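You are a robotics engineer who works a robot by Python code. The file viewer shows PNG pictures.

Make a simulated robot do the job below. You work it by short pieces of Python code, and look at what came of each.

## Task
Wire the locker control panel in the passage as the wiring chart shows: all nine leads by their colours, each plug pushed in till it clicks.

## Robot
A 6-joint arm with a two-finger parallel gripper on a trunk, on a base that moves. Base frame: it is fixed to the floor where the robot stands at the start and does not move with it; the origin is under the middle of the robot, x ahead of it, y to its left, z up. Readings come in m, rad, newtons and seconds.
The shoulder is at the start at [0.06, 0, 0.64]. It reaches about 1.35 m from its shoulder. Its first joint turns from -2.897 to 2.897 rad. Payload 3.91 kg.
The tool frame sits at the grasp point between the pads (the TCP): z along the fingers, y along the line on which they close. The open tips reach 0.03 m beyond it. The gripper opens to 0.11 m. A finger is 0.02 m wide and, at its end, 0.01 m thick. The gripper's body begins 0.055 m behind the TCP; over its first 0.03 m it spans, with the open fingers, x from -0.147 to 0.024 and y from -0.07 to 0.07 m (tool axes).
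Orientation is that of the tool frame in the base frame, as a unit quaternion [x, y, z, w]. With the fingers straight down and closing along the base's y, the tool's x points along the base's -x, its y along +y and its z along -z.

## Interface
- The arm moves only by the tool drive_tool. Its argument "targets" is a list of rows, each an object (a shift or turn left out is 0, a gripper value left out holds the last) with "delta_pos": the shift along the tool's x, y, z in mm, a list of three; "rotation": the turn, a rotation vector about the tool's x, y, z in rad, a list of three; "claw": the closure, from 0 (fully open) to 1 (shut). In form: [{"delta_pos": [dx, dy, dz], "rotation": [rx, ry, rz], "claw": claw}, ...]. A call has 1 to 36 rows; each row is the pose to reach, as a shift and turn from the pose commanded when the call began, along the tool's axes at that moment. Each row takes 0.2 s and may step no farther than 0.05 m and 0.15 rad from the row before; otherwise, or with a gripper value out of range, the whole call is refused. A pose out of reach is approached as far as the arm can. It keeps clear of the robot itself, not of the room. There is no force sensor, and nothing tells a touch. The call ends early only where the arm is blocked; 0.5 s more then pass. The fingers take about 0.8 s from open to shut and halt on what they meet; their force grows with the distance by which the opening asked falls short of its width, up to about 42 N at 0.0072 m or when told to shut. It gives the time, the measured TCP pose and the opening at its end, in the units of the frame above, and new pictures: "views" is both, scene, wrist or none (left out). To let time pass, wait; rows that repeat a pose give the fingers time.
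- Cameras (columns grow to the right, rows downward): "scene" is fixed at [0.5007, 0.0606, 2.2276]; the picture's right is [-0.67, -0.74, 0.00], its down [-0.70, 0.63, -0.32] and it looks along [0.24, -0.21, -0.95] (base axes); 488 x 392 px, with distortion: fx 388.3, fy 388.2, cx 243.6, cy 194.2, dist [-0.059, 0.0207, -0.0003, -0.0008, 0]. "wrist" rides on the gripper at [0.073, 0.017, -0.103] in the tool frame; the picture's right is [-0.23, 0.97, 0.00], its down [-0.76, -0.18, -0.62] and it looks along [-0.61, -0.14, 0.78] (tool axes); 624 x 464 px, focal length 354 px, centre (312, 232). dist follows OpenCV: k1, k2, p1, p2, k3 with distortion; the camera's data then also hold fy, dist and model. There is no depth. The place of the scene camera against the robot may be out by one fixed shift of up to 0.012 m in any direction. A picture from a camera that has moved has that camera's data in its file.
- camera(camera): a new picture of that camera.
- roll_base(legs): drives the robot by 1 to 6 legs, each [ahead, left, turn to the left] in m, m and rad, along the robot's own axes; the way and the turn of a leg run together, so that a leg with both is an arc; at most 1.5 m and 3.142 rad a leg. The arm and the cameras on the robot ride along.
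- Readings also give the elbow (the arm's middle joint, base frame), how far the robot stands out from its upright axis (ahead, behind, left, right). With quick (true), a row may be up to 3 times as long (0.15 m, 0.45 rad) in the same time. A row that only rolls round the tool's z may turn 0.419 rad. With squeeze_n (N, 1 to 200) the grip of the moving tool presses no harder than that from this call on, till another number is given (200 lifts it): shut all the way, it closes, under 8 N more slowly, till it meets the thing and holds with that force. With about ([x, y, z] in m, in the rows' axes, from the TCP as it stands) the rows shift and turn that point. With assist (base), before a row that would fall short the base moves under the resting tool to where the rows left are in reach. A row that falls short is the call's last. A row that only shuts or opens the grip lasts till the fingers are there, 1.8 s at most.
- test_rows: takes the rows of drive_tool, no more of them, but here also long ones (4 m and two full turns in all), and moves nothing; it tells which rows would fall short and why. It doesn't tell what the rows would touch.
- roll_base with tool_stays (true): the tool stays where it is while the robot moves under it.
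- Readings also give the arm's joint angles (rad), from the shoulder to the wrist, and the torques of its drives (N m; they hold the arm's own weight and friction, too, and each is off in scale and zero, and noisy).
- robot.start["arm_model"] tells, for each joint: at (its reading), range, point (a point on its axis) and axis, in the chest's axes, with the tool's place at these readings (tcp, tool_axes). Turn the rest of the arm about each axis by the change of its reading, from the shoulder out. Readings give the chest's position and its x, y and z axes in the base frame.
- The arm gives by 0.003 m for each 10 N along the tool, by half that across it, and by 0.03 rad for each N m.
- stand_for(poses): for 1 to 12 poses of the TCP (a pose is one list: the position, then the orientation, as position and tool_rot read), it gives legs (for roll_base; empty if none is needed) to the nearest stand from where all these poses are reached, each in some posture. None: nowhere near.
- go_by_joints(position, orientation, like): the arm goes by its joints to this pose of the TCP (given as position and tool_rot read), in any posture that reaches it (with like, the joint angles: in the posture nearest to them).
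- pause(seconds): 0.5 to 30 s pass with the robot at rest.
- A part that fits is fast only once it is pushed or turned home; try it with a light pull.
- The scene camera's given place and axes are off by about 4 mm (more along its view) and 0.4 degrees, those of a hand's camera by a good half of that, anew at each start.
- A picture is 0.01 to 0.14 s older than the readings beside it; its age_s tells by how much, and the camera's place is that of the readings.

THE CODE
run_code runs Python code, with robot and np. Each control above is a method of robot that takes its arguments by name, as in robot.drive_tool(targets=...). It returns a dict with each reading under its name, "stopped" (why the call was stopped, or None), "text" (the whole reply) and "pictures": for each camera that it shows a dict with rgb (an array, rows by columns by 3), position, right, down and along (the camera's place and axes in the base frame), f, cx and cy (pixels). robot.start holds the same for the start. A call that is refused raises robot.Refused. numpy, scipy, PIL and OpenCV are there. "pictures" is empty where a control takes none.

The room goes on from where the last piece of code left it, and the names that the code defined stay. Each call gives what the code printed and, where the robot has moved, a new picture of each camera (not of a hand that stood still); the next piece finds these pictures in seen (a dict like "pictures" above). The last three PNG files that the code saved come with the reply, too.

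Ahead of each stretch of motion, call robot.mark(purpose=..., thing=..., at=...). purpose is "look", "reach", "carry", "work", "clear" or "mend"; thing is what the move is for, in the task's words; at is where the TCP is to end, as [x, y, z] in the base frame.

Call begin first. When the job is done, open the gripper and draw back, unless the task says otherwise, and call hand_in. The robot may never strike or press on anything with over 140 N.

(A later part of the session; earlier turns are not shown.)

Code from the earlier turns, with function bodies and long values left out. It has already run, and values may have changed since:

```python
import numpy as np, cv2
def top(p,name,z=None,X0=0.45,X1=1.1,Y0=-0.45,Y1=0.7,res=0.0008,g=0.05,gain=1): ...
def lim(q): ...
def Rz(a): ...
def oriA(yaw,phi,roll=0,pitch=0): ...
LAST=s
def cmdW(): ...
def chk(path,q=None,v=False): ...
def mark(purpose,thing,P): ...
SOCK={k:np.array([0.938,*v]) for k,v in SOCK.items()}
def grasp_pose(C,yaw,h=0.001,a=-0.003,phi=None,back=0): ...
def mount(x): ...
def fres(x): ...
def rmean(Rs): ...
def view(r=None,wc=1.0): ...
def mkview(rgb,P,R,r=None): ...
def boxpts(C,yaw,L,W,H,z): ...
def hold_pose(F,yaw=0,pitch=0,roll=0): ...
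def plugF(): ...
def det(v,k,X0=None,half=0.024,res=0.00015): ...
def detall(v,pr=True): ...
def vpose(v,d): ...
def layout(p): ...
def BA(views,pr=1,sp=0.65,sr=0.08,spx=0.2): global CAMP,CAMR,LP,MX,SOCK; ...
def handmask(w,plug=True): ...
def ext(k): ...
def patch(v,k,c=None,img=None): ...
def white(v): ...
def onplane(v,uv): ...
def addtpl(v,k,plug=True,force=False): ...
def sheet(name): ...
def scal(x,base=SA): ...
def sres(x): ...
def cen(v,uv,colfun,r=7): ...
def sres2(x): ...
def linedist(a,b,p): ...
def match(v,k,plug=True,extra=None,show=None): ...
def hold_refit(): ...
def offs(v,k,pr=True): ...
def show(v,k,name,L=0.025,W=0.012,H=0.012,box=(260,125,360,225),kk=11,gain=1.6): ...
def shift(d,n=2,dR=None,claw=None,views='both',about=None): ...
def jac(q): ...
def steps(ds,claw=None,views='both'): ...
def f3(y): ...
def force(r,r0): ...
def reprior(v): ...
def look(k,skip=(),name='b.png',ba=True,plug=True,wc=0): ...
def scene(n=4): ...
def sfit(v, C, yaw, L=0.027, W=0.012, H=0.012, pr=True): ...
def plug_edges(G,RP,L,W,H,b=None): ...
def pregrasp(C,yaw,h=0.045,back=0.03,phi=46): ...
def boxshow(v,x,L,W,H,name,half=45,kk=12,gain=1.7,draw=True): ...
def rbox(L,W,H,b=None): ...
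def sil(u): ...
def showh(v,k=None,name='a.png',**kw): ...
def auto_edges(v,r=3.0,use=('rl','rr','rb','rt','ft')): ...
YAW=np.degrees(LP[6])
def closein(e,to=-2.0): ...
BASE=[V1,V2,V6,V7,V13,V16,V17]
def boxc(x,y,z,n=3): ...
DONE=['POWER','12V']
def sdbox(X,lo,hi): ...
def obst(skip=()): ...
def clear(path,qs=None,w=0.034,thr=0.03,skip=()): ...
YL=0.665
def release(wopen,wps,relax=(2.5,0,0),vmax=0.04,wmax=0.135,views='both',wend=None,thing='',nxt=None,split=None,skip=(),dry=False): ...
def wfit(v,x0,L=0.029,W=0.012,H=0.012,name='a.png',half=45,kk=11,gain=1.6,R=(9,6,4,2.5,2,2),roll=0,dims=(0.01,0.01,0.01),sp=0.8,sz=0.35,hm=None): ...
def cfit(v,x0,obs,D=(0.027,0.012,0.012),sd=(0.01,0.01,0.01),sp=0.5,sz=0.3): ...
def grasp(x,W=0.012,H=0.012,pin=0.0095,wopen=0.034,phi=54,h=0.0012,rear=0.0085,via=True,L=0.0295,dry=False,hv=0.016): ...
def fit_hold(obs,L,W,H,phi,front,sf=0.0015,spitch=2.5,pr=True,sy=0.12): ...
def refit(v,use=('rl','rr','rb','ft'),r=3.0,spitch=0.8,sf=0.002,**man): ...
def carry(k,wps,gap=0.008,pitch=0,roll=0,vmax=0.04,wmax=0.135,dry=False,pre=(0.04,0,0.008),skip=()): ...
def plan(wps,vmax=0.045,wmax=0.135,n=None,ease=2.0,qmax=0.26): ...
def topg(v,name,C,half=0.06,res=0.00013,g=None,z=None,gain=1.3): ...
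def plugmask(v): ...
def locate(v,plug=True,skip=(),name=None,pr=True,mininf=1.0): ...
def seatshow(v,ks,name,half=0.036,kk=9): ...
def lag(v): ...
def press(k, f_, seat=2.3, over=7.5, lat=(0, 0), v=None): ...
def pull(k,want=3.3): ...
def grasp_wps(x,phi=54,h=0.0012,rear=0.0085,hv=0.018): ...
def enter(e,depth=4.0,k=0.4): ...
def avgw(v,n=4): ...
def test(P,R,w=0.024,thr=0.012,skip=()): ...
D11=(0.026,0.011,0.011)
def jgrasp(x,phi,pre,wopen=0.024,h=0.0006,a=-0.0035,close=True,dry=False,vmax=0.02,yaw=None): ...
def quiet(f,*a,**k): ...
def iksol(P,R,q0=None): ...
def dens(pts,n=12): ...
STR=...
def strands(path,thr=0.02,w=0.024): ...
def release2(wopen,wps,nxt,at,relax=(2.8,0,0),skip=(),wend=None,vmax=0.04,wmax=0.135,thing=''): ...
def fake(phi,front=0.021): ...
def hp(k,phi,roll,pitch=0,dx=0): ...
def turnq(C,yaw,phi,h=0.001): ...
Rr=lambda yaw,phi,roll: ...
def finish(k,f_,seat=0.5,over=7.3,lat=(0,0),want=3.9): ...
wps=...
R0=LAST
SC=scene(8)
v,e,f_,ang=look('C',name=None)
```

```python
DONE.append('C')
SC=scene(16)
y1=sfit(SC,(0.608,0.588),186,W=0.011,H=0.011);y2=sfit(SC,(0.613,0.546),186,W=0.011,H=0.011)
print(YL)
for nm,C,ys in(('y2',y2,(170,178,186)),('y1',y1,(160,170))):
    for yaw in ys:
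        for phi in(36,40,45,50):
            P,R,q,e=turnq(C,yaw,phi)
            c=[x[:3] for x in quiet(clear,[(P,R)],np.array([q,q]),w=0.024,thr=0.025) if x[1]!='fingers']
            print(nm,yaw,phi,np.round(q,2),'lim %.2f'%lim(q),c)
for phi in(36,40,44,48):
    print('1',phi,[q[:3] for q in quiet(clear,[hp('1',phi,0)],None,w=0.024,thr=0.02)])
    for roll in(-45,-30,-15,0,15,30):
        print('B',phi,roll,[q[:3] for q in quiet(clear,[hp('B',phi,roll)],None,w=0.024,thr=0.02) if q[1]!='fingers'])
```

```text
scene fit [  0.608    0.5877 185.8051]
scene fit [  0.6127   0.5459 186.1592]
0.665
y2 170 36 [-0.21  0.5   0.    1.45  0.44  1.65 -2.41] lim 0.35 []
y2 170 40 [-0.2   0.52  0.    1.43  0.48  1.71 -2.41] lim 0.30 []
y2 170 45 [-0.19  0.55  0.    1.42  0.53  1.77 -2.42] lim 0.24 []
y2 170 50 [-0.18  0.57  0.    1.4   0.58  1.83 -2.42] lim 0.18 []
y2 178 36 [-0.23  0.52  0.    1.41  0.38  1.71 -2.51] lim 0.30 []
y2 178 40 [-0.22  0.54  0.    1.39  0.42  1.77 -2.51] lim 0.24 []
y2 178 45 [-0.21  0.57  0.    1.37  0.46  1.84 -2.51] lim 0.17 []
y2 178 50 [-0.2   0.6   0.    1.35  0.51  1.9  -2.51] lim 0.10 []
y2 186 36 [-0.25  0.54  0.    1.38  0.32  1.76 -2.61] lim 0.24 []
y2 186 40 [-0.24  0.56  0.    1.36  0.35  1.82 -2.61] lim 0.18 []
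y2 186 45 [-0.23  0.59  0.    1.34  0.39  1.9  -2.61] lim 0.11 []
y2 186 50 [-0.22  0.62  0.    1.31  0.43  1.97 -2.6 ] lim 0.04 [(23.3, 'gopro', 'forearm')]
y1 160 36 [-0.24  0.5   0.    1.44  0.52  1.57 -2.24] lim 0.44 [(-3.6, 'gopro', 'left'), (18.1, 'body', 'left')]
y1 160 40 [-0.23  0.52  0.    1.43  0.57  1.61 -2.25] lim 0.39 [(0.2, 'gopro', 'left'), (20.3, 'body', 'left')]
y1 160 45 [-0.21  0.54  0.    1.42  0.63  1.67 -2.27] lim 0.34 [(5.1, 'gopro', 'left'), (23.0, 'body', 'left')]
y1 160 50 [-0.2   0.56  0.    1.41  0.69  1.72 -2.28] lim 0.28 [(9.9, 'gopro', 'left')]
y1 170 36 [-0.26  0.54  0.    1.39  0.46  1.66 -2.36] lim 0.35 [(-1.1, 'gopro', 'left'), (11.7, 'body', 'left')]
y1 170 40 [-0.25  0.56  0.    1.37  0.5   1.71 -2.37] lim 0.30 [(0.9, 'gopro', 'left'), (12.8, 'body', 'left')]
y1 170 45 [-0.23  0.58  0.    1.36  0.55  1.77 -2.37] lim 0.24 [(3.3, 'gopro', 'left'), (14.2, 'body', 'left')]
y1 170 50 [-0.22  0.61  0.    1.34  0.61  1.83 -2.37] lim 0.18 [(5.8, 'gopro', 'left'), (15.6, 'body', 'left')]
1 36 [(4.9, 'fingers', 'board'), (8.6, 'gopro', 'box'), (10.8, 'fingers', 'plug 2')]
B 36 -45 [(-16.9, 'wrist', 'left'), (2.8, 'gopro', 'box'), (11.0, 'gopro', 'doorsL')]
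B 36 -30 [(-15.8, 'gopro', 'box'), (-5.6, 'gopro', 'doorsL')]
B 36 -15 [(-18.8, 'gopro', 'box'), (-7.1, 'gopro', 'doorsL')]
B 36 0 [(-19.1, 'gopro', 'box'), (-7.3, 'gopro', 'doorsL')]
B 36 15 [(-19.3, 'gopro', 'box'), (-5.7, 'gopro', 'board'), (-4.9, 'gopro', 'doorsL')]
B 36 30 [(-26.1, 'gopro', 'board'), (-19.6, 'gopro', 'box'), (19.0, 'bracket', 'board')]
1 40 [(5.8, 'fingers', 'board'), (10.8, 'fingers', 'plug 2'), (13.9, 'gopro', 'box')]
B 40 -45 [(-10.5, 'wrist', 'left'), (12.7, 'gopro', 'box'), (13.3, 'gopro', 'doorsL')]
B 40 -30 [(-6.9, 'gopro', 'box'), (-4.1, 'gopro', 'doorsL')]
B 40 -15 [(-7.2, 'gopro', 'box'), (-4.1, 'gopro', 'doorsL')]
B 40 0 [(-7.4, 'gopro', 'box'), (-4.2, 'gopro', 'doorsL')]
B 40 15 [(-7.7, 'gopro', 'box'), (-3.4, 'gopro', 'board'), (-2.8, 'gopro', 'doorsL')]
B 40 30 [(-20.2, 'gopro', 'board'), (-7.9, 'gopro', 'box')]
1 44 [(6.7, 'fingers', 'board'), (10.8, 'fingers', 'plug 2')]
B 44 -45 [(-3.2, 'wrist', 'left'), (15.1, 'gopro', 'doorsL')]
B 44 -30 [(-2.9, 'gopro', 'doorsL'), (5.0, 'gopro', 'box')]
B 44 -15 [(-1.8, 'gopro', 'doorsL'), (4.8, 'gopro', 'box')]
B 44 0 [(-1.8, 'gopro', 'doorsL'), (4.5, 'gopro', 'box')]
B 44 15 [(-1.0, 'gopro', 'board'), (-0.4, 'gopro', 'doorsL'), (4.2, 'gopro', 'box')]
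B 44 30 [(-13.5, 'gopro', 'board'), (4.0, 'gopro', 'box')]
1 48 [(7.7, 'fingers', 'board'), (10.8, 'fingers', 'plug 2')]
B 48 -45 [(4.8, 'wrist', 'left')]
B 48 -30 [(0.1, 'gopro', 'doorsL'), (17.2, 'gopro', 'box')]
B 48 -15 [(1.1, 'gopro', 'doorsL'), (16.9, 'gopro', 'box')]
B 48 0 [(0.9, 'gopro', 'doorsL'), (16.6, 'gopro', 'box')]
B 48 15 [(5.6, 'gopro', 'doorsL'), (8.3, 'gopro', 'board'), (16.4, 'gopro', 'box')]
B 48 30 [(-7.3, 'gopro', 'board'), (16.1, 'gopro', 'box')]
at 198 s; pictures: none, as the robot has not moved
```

```python
STR['white5']=dens([(0.885,0.182,1.036),(0.85,0.185,1.02),(0.80,0.205,0.97),(0.745,0.24,0.91),(0.695,0.255,0.865)])
STR['whiteC']=dens([(0.885,0.49,0.873),(0.85,0.48,0.872),(0.80,0.44,0.87),(0.74,0.32,0.865),(0.695,0.255,0.865)])
STR['blueNET']=dens([(0.885,0.14,0.96),(0.85,0.135,0.95),(0.78,0.125,0.91),(0.72,0.135,0.89),(0.69,0.2,0.88),(0.71,0.25,0.875)])
y2=np.array([0.6152,0.5463,186.2]);y1=np.array([0.6105,0.588,185.8])
P,R=cmdW()
Pp,Rp=grasp_pose(y2[:2],179,h=0.045,a=-0.025,phi=39)
wps=[(P+[-0.035,0,0.02],R),(np.array([0.78,0.49,0.955]),oriA(22,44)),(np.array([0.71,0.50,0.965]),oriA(85,36)),(Pp+[0.008,-0.01,0.045],oriA(155,37)),(Pp,Rp)]
pa=release(0.024,wps,relax=(3.6,0.3,0.3),skip=['C'],dry=True,wmax=0.14);strands(pa)
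qs=chk(pa,v=True)
```

```text
rows 29 min margin 0.155 max dq 0.26 end [-0.2102  0.5553  0.      1.2878  0.4012  1.8523 -2.5009]
clear [(11.1, 'fingers', 'doorsL', 0), (11.5, 'gopro', 'doorsL', 0)]
strands [(5, 'fingers', 'whiteC', 2)]
[[-0.204   0.4     0.      1.539  -1.047   0.581   1.339 ]
 [-0.2023  0.4109  0.      1.5273 -1.0163  0.5844  1.3098]
 [-0.2023  0.4109  0.      1.5273 -1.0163  0.5844  1.3098]
 [-0.2077  0.3988  0.      1.5387 -1.0173  0.5891  1.3134]
 [-0.2243  0.3629  0.      1.5707 -1.0187  0.6044  1.3222]
 [-0.2366  0.3066  0.      1.6047 -0.9177  0.5947  1.1996]
 [-0.2259  0.2717  0.      1.6121 -0.7107  0.5619  0.9394]
 [-0.2119  0.2502  0.      1.6112 -0.5019  0.5526  0.6789]
 [-0.197   0.2339  0.      1.6105 -0.2981  0.5615  0.4186]
 [-0.1819  0.2202  0.      1.615  -0.1084  0.5787  0.1591]
 [-0.1657  0.2109  0.      1.6165  0.0688  0.6117 -0.1004]
 [-0.1495  0.2066  0.      1.614   0.2209  0.6599 -0.342 ]
 [-0.1343  0.2072  0.      1.6072  0.3429  0.7205 -0.557 ]
 [-0.1206  0.212   0.      1.5962  0.4375  0.7911 -0.7467]
 [-0.1089  0.2206  0.      1.5811  0.5084  0.8698 -0.9139]
 [-0.0996  0.2327  0.      1.562   0.5593  0.9552 -1.0613]
 [-0.0934  0.2479  0.      1.5392  0.5933  1.0473 -1.1905]
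 [-0.091   0.2659  0.      1.5154  0.6148  1.139  -1.3084]
 [-0.0918  0.2864  0.      1.4933  0.628   1.2226 -1.4241]
 [-0.0956  0.3088  0.      1.4718  0.6335  1.3007 -1.5373]
 [-0.1019  0.3329  0.      1.4503  0.6319  1.3747 -1.6484]
 [-0.1104  0.3582  0.      1.4286  0.6237  1.4455 -1.7577]
 [-0.121   0.3847  0.      1.4066  0.6094  1.5136 -1.8657]
 [-0.1333  0.4123  0.      1.3841  0.5892  1.5797 -1.9728]
 [-0.1471  0.4408  0.      1.3611  0.5634  1.6445 -2.0792]
 [-0.1619  0.4706  0.      1.3372  0.5321  1.7092 -2.1849]
 [-0.178   0.5009  0.      1.3167  0.4926  1.7672 -2.2936]
 [-0.1948  0.5302  0.      1.3004  0.4465  1.8154 -2.4032]
 [-0.2063  0.5491  0.      1.2909  0.4129  1.8434 -2.4764]
 [-0.2102  0.5553  0.      1.2878  0.4012  1.8523 -2.5009]]
rows 29 min margin 0.155 max dq 0.26 end [-0.2102  0.5553  0.      1.2878  0.4012  1.8523 -2.5009]
at 198 s; pictures: none, as the robot has not moved
```

```python
release2(0.024,wps,'yellow lead, first plug',grasp_pose(y2[:2],181,h=0.001,a=-0.004,phi=42)[0],relax=(3.6,0.3,0.3),skip=['C'],wend=0.027,wmax=0.14)
V62=avgw(view())
boxshow(V62,y2,0.026,0.011,0.011,'a.png',gain=1.4)
boxshow(V62,y1,0.026,0.011,0.011,'b.png',gain=1.4)
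```

```text
rows 29 min margin 0.155 max dq 0.26 end [-0.2102  0.5553  0.      1.2878  0.4012  1.8523 -2.5009]
clear [(11.1, 'fingers', 'doorsL', 0), (11.5, 'gopro', 'doorsL', 0)]
strands [(5, 'fingers', 'whiteC', 2)]
t 204.0 P [0.6503 0.5474 0.8555] err mm [-0.9652  1.7671 -1.6076] rot err deg [ 0.0949 -0.2172 -0.2263] w 0.0257
at 204 s; pictures: scene, wrist, a.png, b.png
```

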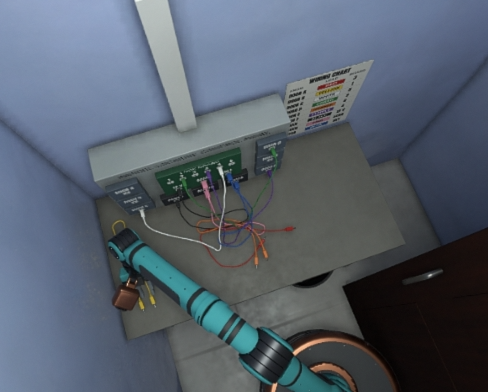

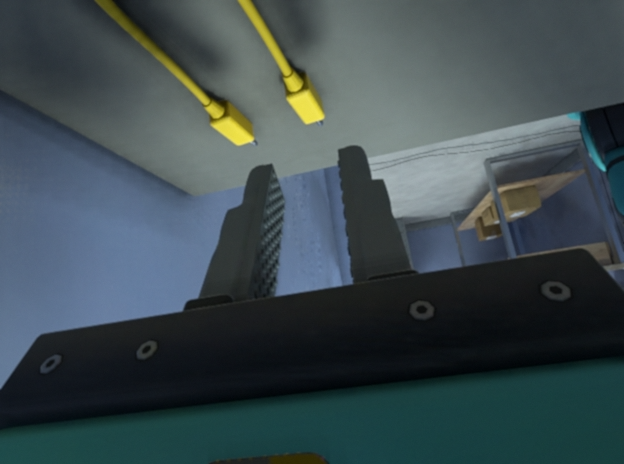

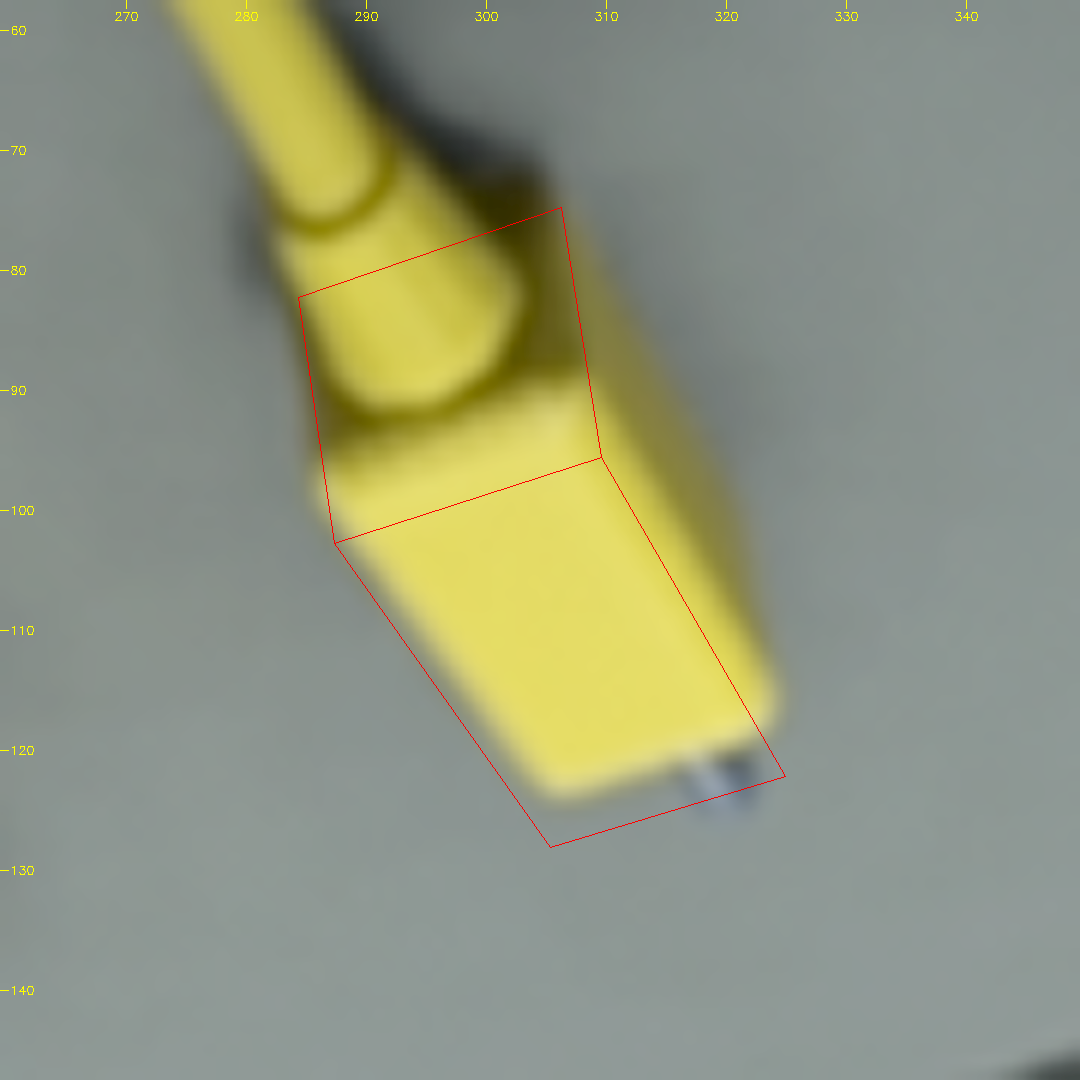

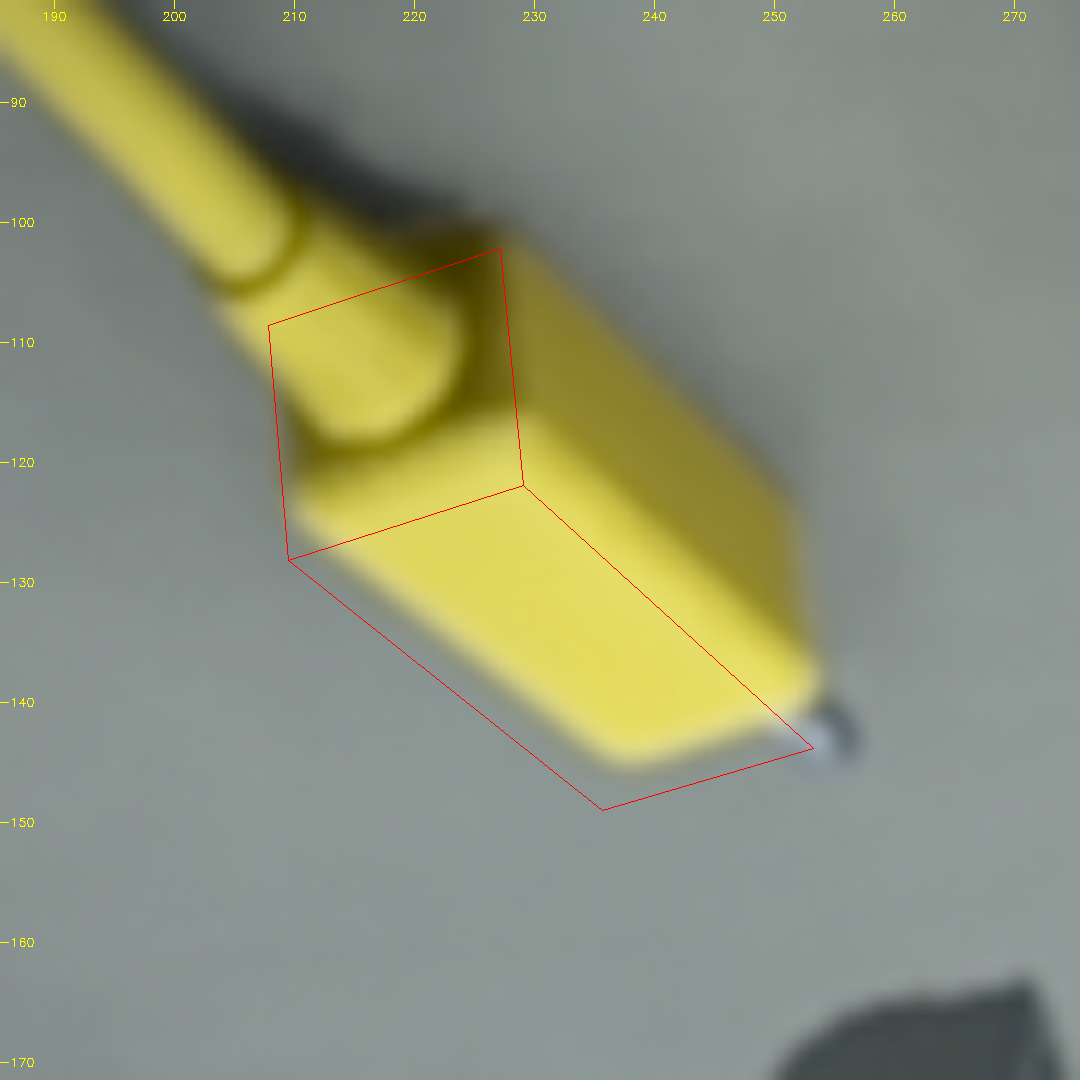

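```python
xy2=cfit(V62,y2,dict(rb0=(283,78.5),rb1=(305.3,70.8),rt0=(285.8,99.3),rt1=(308.8,91.8),ft0=(305,124.8),ft1=(324.7,118.5)),D=D11)
pre=[(-0.008,0.017,41)]
V63=jgrasp(xy2,42,pre,wopen=0.027,yaw=182,a=-0.0025,h=0.0004)
showh(V63,None,'a.png',gain=1.6)
```

```text
corner fit [618.1 546.  186.8  -0.1   0.3  26.   11.   11. ] max res 0.4 shift mm [ 2.9 -0.3]
rows 5 min margin 0.154 max dq 0.03 end [-0.2239  0.5711  0.      1.3591  0.4015  1.8294 -2.5631]
clear [(0.4, 'fingers', 'table', 4)]
t 205.8 P [0.6326 0.5479 0.8124] err mm [-0.6933  1.3763  0.5143] rot err deg [-0.1542 -0.1871  0.1464] w 0.0107
at 206 s; pictures: scene, wrist, a.png
```

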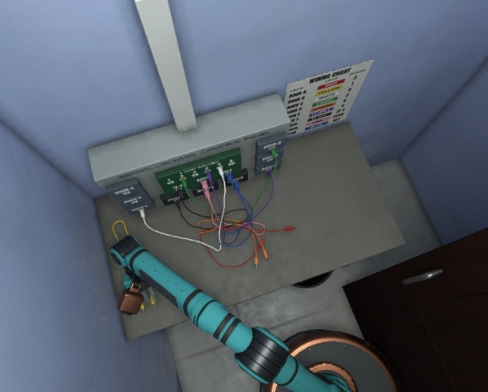

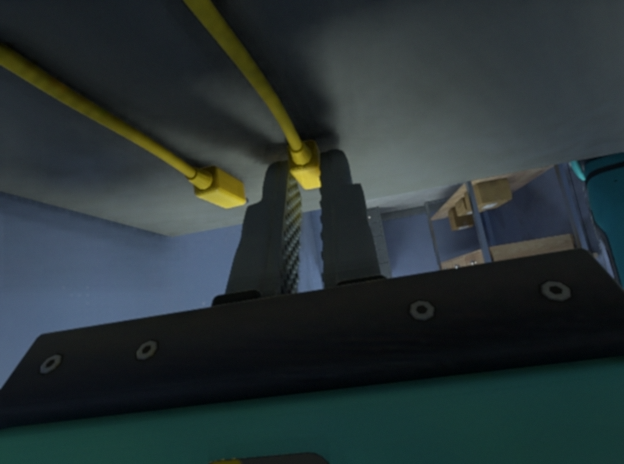

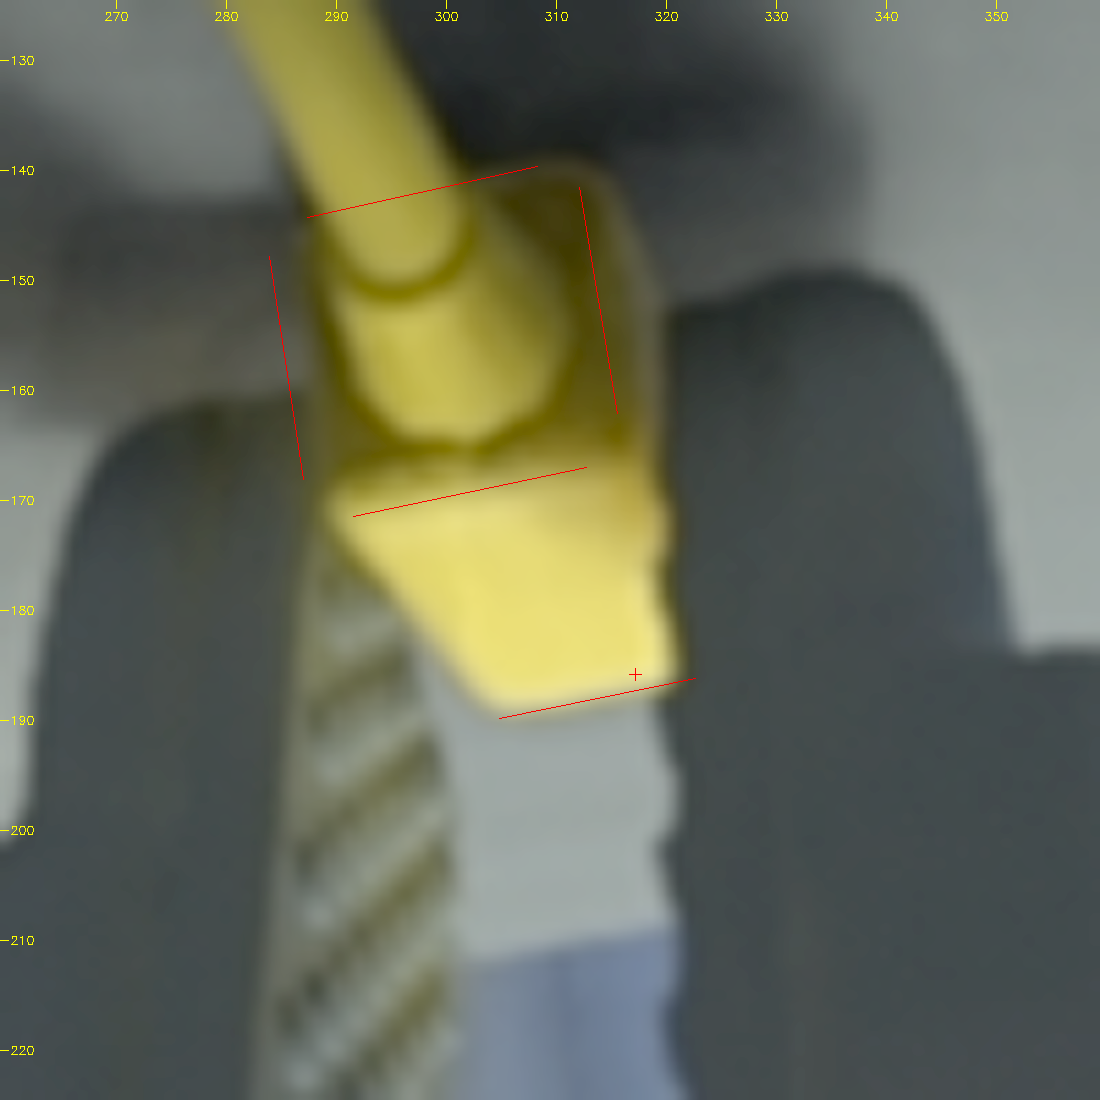

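```python
o=refit(V63,use=(),rl=[(286.8,151),(289.3,167)],ft=[(305,189.2),(317,187.1)],rb=[(303,140.6),(310,139.3)],rr=[(314.3,144),(315.6,152)],spitch=0.8,sf=0.003)
showh(V63,None,'a.png',gain=1.6)
F=plugF();print(F)
wps=[hold_pose(F+[0.008,-0.004,0.05],175,1),hold_pose([0.675,0.50,0.95],130,3),hold_pose([0.75,0.45,1.03],75,3),hold_pose([0.82,0.385,1.055],22,1)]
AIM=np.array([0.15,0.45])
pa=carry('1',wps,dry=True,wmax=0.14);strands(pa,w=0.011)
```

```text
hold front,y,up,pitch [20.86  0.1   2.74 -0.72] [1.02 0.11 0.34 0.55] res [-0.3 -0.4 -0.2  0.7 -0.6 -0.3 -0.6 -0.6]
[0.5998 0.5452 0.7856]
rows 27 min margin 0.172 max dq 0.20 end [-0.0331  0.2745  0.      1.3444 -0.3697  0.8857  0.5788]
clear [(6.0, 'fingers', 'board', 27), (7.5, 'fingers', 'table', 0), (17.4, 'fingers', 'plug 2', 27), (17.4, 'gopro', 'box', 27)]
strands []
at 206 s; pictures: a.png
```

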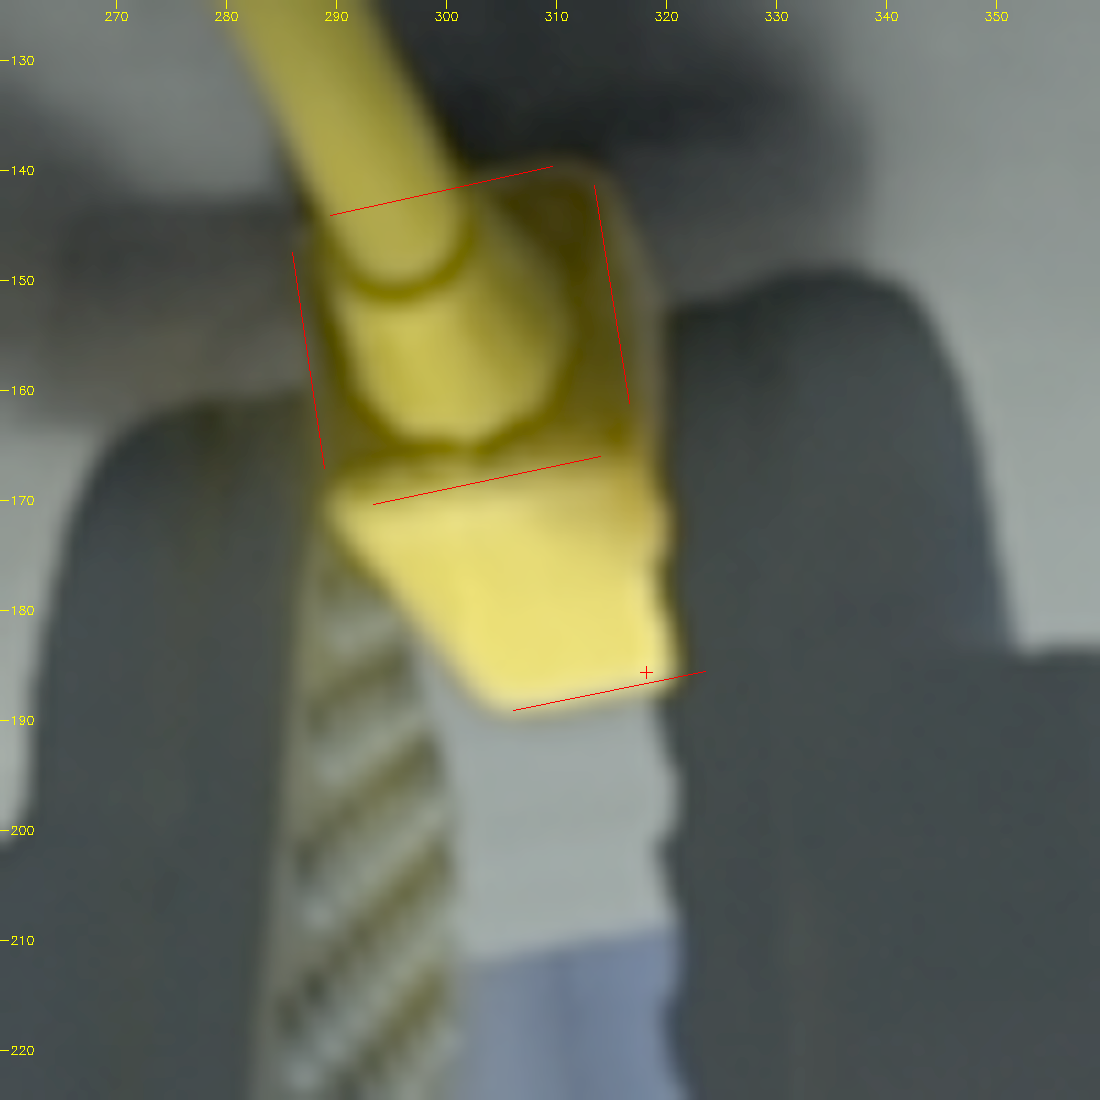

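```python
mark('carry','yellow lead, first plug to socket 1',hold_pose(SOCK['1']-[0.022,0,0],YAW)[0])
quiet(carry,'1',wps,wmax=0.14)
VIEWS=BASE.copy();v,e,f_,ang=look('1',wc=1,name=None);R0=LAST;VS=v
showh(avgw(v),'1','a.png')
SC=scene(8);top(SC,'c.png',X0=0.48,X1=1.05,Y0=-0.1,Y1=0.68,res=0.0006,gain=1.4)
```

```text
A tpl [ 0.1 -0.2] inf 5 bad 0.01; B tpl [-0.1 -0.4] inf 16 bad 0.00; 3 det [ 0.3 -0.1]; 4 tpl [0.4 0. ] inf 6 bad 0.07; 5 tpl [ 0.6 -0. ] inf 21 bad 0.06; 12V tpl [ 0.  -0.1] inf 19 bad 0.21; SCAN tpl [0.2 0. ] inf 19 bad 0.18; NET tpl [0.4 0.2] inf 15 bad 0.02; READER tpl [-0.  -0.1] inf 8 bad 0.05; ROUTER tpl [ 0. -0.] inf 4 bad 0.01
layout [ 927.3  244.6 1062.7 1036.6  959.6  855.6    6.2    0.3] sd [0.7 0.2 0.3 0.3 0.3 0.3 1.3 0.3]
mount [ 0.91  1.62  1.34  0.03 -0.08  0.17  0.89] [0.35 0.24 0.62 0.06 0.04 0.05 0.22] chi2 79 201
[-0.27 -0.18  0.25  0.05 -0.08 -0.04] {'A': (-0.2, -0.2), 'B': (0.4, 0.1), '3': (-0.0, 0.0), '4': (-0.0, -0.1), '5': (-0.1, 0.1), '12V': (0.1, -0.0), 'SCAN': (-0.1, 0.0), 'NET': (-0.0, -0.1), 'READER': (0.0, -0.0), 'ROUTER': (0.1, 0.1)}
tau [-0.14, -40.75, 0.32, -20.46, -0.54, -1.2, 0.0]
1 tip mm [-8.05 -0.33  0.66] front mm [-22.05  -0.33   0.65] yaw,pitch,roll [-0.01 -0.02  0.02] pose-cmd [-0.22 -0.66  0.34]
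at 212 s; pictures: scene, wrist, a.png, c.png
```

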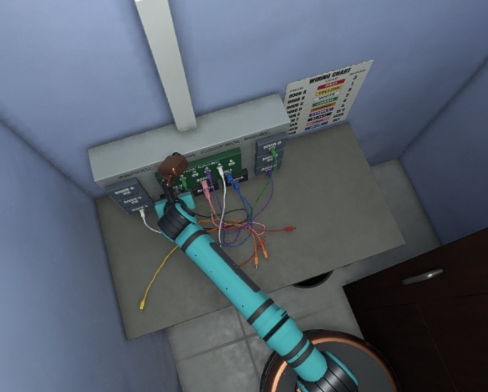

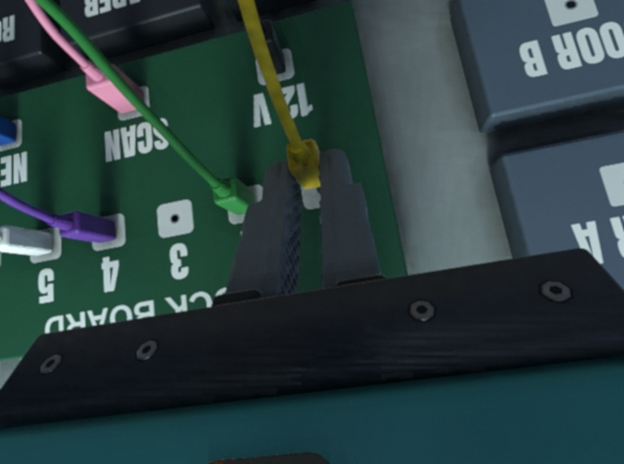

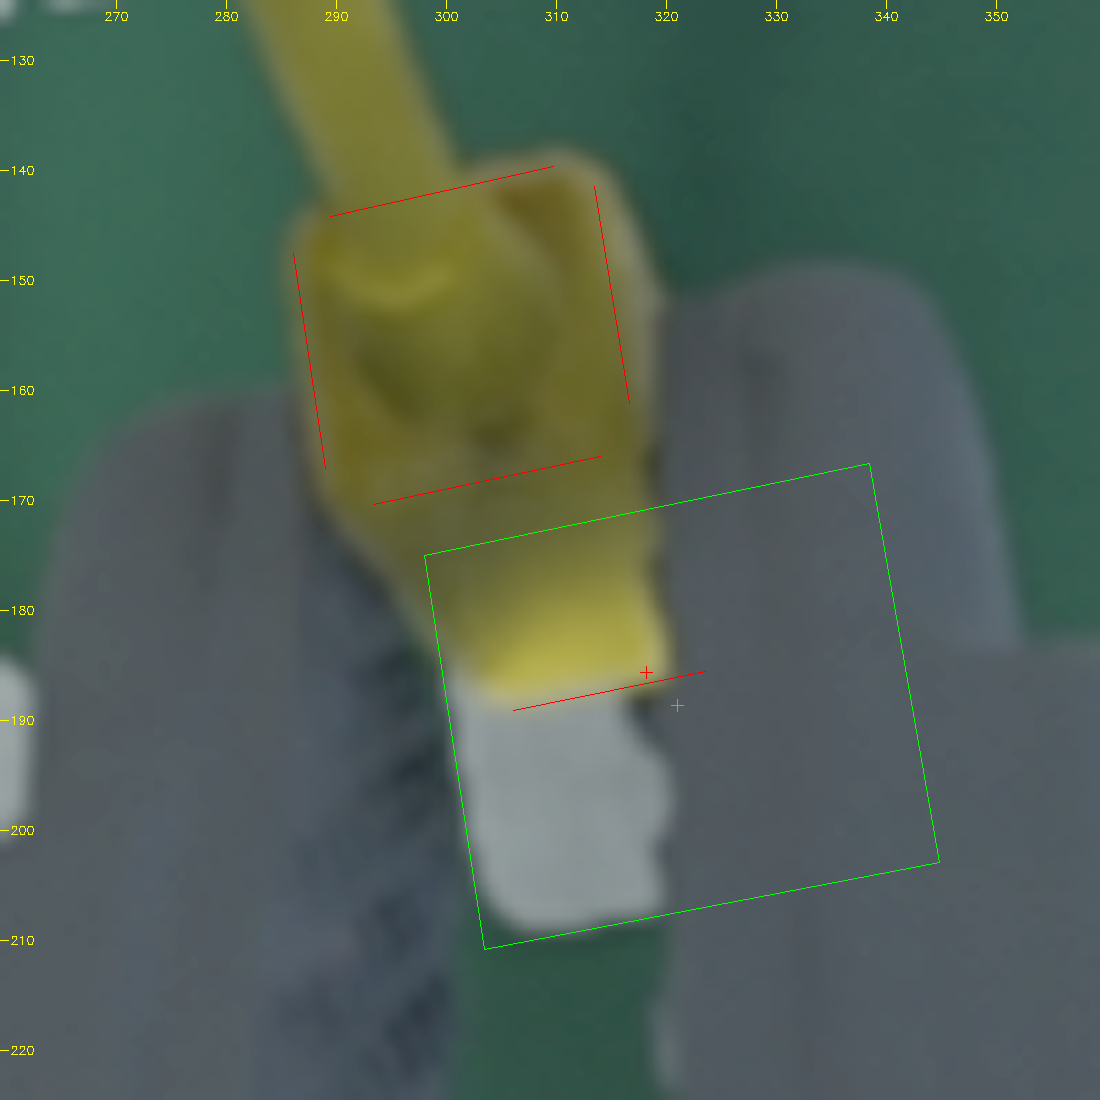

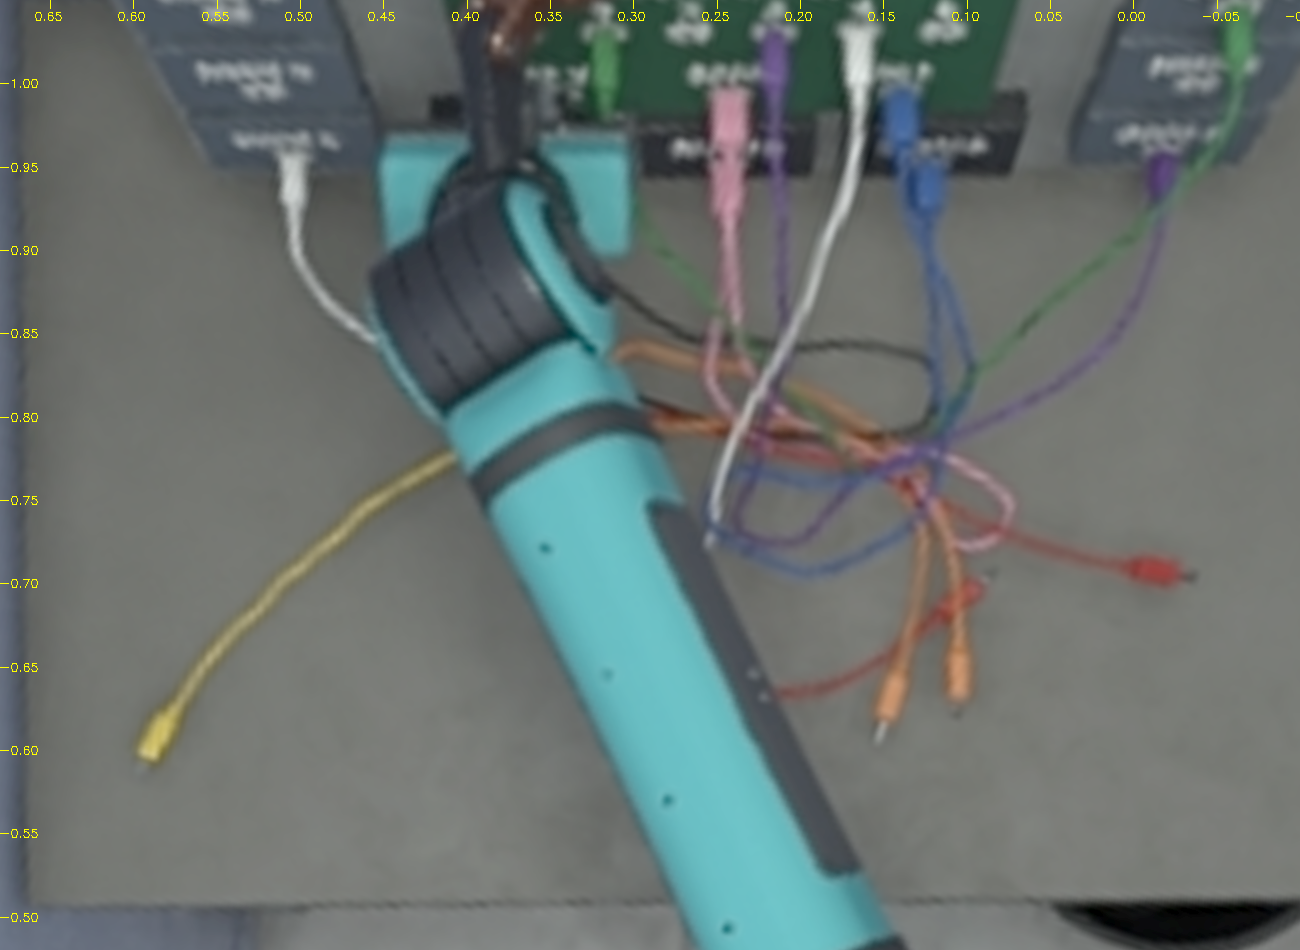

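```python
mark('work','yellow lead, first plug into socket 1',hold_pose(SOCK['1'],YAW)[0])
enter(e,8.0)
v,e,f_,ang=quiet(look,'1',name=None);offs(v,'1');Fe=force(LAST,R0);print('F',np.round(Fe,1))
if e[0]>0.005 and Fe[0]>-9 and np.abs(e[1:]).max()<0.0015: finish('1',f_,seat=0.5)
else: showh(avgw(v),'1','a.png')
```

```text
cmd [16.05  0.22 -0.07]
t 213.6 P [0.8858 0.3498 1.0649] err mm [-1.8326 -0.0345  1.3558] rot err deg [-0.2691  0.2045 -0.4358] w 0.0106
1 tip mm [ 7.1  -0.02  0.46] front mm [-6.9   0.09  0.51] yaw,pitch,roll [-0.42  0.2  -0.2 ] pose-cmd [-1.02 -0.11  0.39]
F [-2.7 -4.5 -0.6]
1 tip mm [15.18 -0.03  0.32] front mm [1.19 0.03 0.56] yaw,pitch,roll [-0.24  0.98 -0.26] pose-cmd [-7.02 -0.26  0.91]
press F [-24.5  -4.1  -4.7]
1 tip mm [15.15  0.02  0.42] front mm [1.15 0.04 0.41] yaw,pitch,roll [-0.05 -0.05 -0.05] pose-cmd [ 3.77 -0.44  0.14]
pull F [ 5.9 -0.5 -0.8] moved on pull mm -0.03
at 216 s; pictures: scene, wrist, a.png
```

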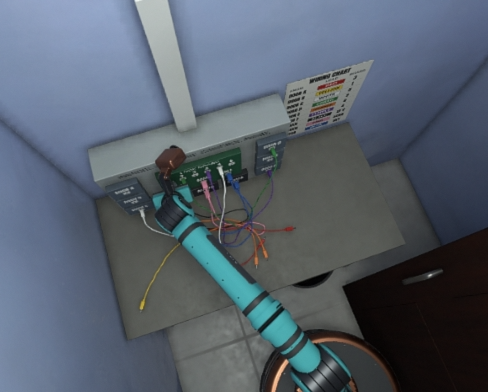

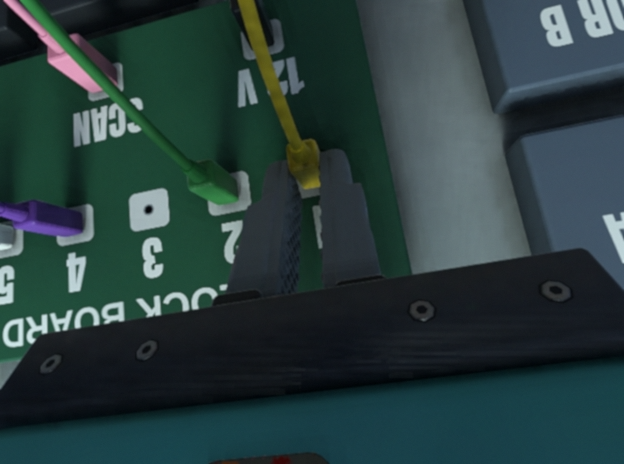

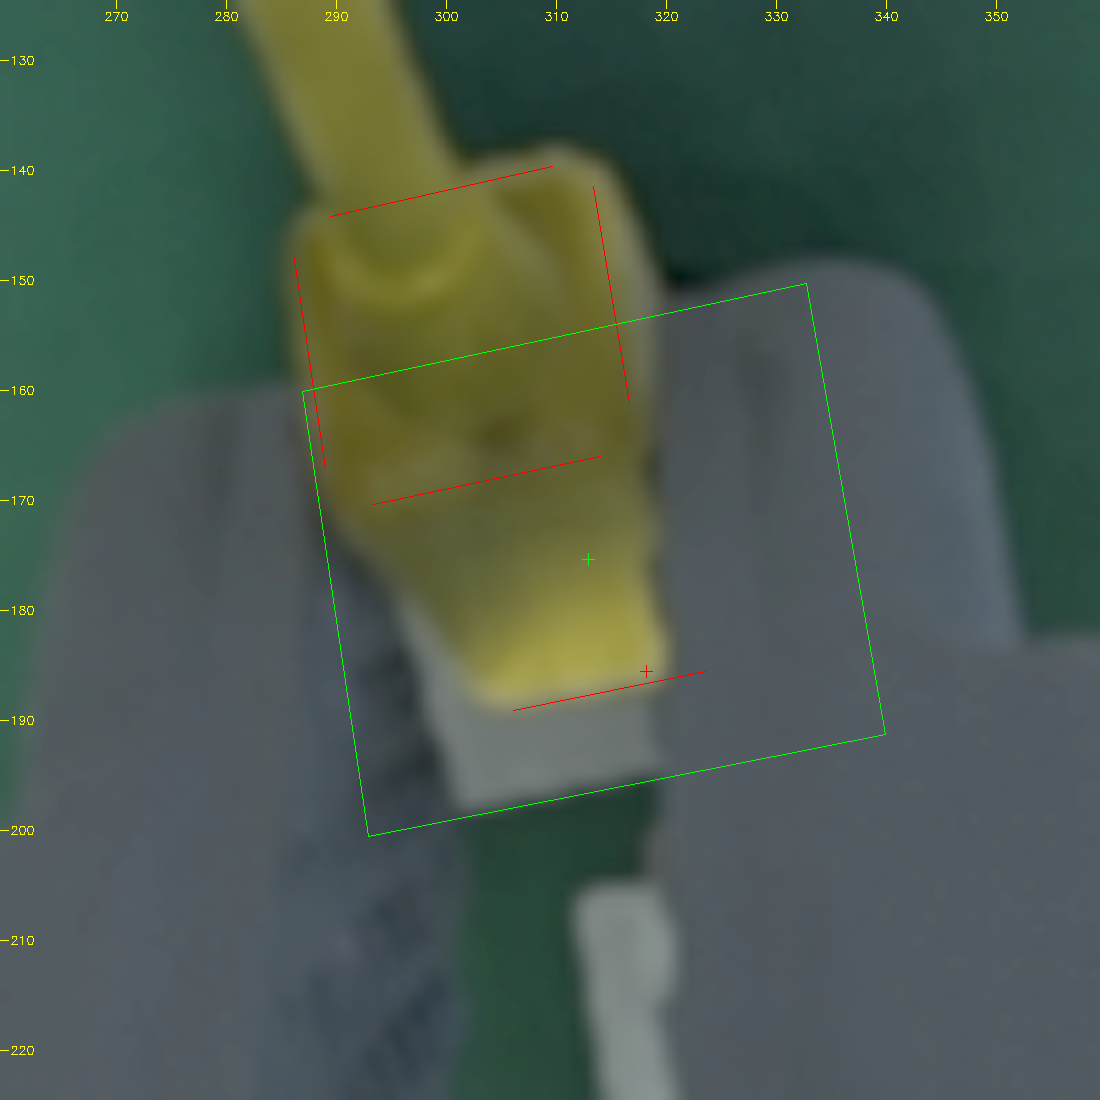

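```python
DONE.append('1');BASE.append(VS)
SC=scene(16);y1=sfit(SC,(0.607,0.586),151,W=0.011,H=0.011)
y1=np.r_[y1[:2]-0.003*Rz(y1[2])[:2,0],y1[2]]
for yaw in(130,140,150):
    for phi in(50,54):
        P,R,q,e=turnq(y1,yaw,phi)
        c=[x[:3] for x in quiet(clear,[(P,R)],np.array([q,q]),w=0.024,thr=0.04) if x[1]!='fingers']
        print(yaw,phi,np.round(q,2),'lim %.2f'%lim(q),c)
STR['yellow1']=dens([(0.885,0.35,1.036),(0.85,0.348,1.02),(0.80,0.345,0.97),(0.765,0.345,0.91),(0.76,0.37,0.85),(0.765,0.42,0.81),(0.72,0.49,0.786)])
P,R=cmdW()
Pp,Rp=grasp_pose(y1[:2],141,h=0.045,a=-0.032,phi=49)
wps=[(P+[-0.035,0,0.02],R),(np.array([0.79,0.41,1.09]),oriA(20,40)),(np.array([0.70,0.50,1.03]),oriA(80,42)),(Pp+[0.012,-0.012,0.055],oriA(128,47)),(Pp,Rp)]
pa=release(0.024,wps,relax=(3.6,-0.4,0),skip=['1'],dry=True,wmax=0.14);strands(pa)
```

```text
scene fit [  0.6071   0.5857 148.0613]
130 50 [-0.15  0.43  0.    1.64  0.89  1.35 -2.04] lim 0.65 [(26.1, 'cam', 'table'), (35.7, 'gopro', 'left')]
130 54 [-0.14  0.44  0.    1.65  0.95  1.39 -2.07] lim 0.62 [(16.0, 'cam', 'table'), (39.6, 'body', 'table')]
140 50 [-0.16  0.47  0.    1.56  0.83  1.48 -2.11] lim 0.52 [(26.1, 'cam', 'table'), (26.9, 'gopro', 'left')]
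140 54 [-0.15  0.49  0.    1.57  0.88  1.52 -2.14] lim 0.49 [(16.0, 'cam', 'table'), (34.4, 'gopro', 'left'), (39.6, 'body', 'table')]
150 50 [-0.18  0.52  0.    1.49  0.76  1.61 -2.19] lim 0.40 [(19.6, 'gopro', 'left'), (26.1, 'cam', 'table')]
150 54 [-0.16  0.54  0.    1.49  0.81  1.65 -2.21] lim 0.36 [(16.0, 'cam', 'table'), (25.4, 'gopro', 'left'), (39.6, 'body', 'table')]
rows 23 min margin 0.442 max dq 0.19 end [-0.1343  0.4648  0.      1.4852  0.7899  1.565  -2.0776]
clear [(5.3, 'fingers', 'board', 0), (10.9, 'fingers', 'plug 2', 0), (17.0, 'gopro', 'box', 0)]
strands [(12, 'fingers', 'yellow1', 2), (17, 'fingers', 'green2', 0)]
at 216 s; pictures: none, as the robot has not moved
```

```python
release2(0.024,wps,'yellow lead, second plug',grasp_pose(y1[:2],143,h=0.001,a=-0.004,phi=54)[0],relax=(3.6,-0.4,0),skip=['1'],wend=0.028,wmax=0.14)
V64=avgw(view())
boxshow(V64,y1,0.026,0.011,0.011,'a.png',gain=1.4)
SC=scene(8);top(SC,'c.png',X0=0.5,X1=1.05,Y0=-0.1,Y1=0.68,res=0.0006,gain=1.4)
```

```text
rows 23 min margin 0.442 max dq 0.19 end [-0.1343  0.4648  0.      1.4852  0.7899  1.565  -2.0776]
clear [(5.3, 'fingers', 'board', 0), (10.9, 'fingers', 'plug 2', 0), (17.0, 'gopro', 'box', 0)]
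strands [(12, 'fingers', 'yellow1', 2), (17, 'fingers', 'green2', 0)]
t 221.4 P [0.6484 0.5547 0.8548] err mm [1.3504 0.8064 0.0711] rot err deg [-0.0655 -0.0495 -0.0376] w 0.0279
at 221 s; pictures: scene, wrist, a.png, c.png
```

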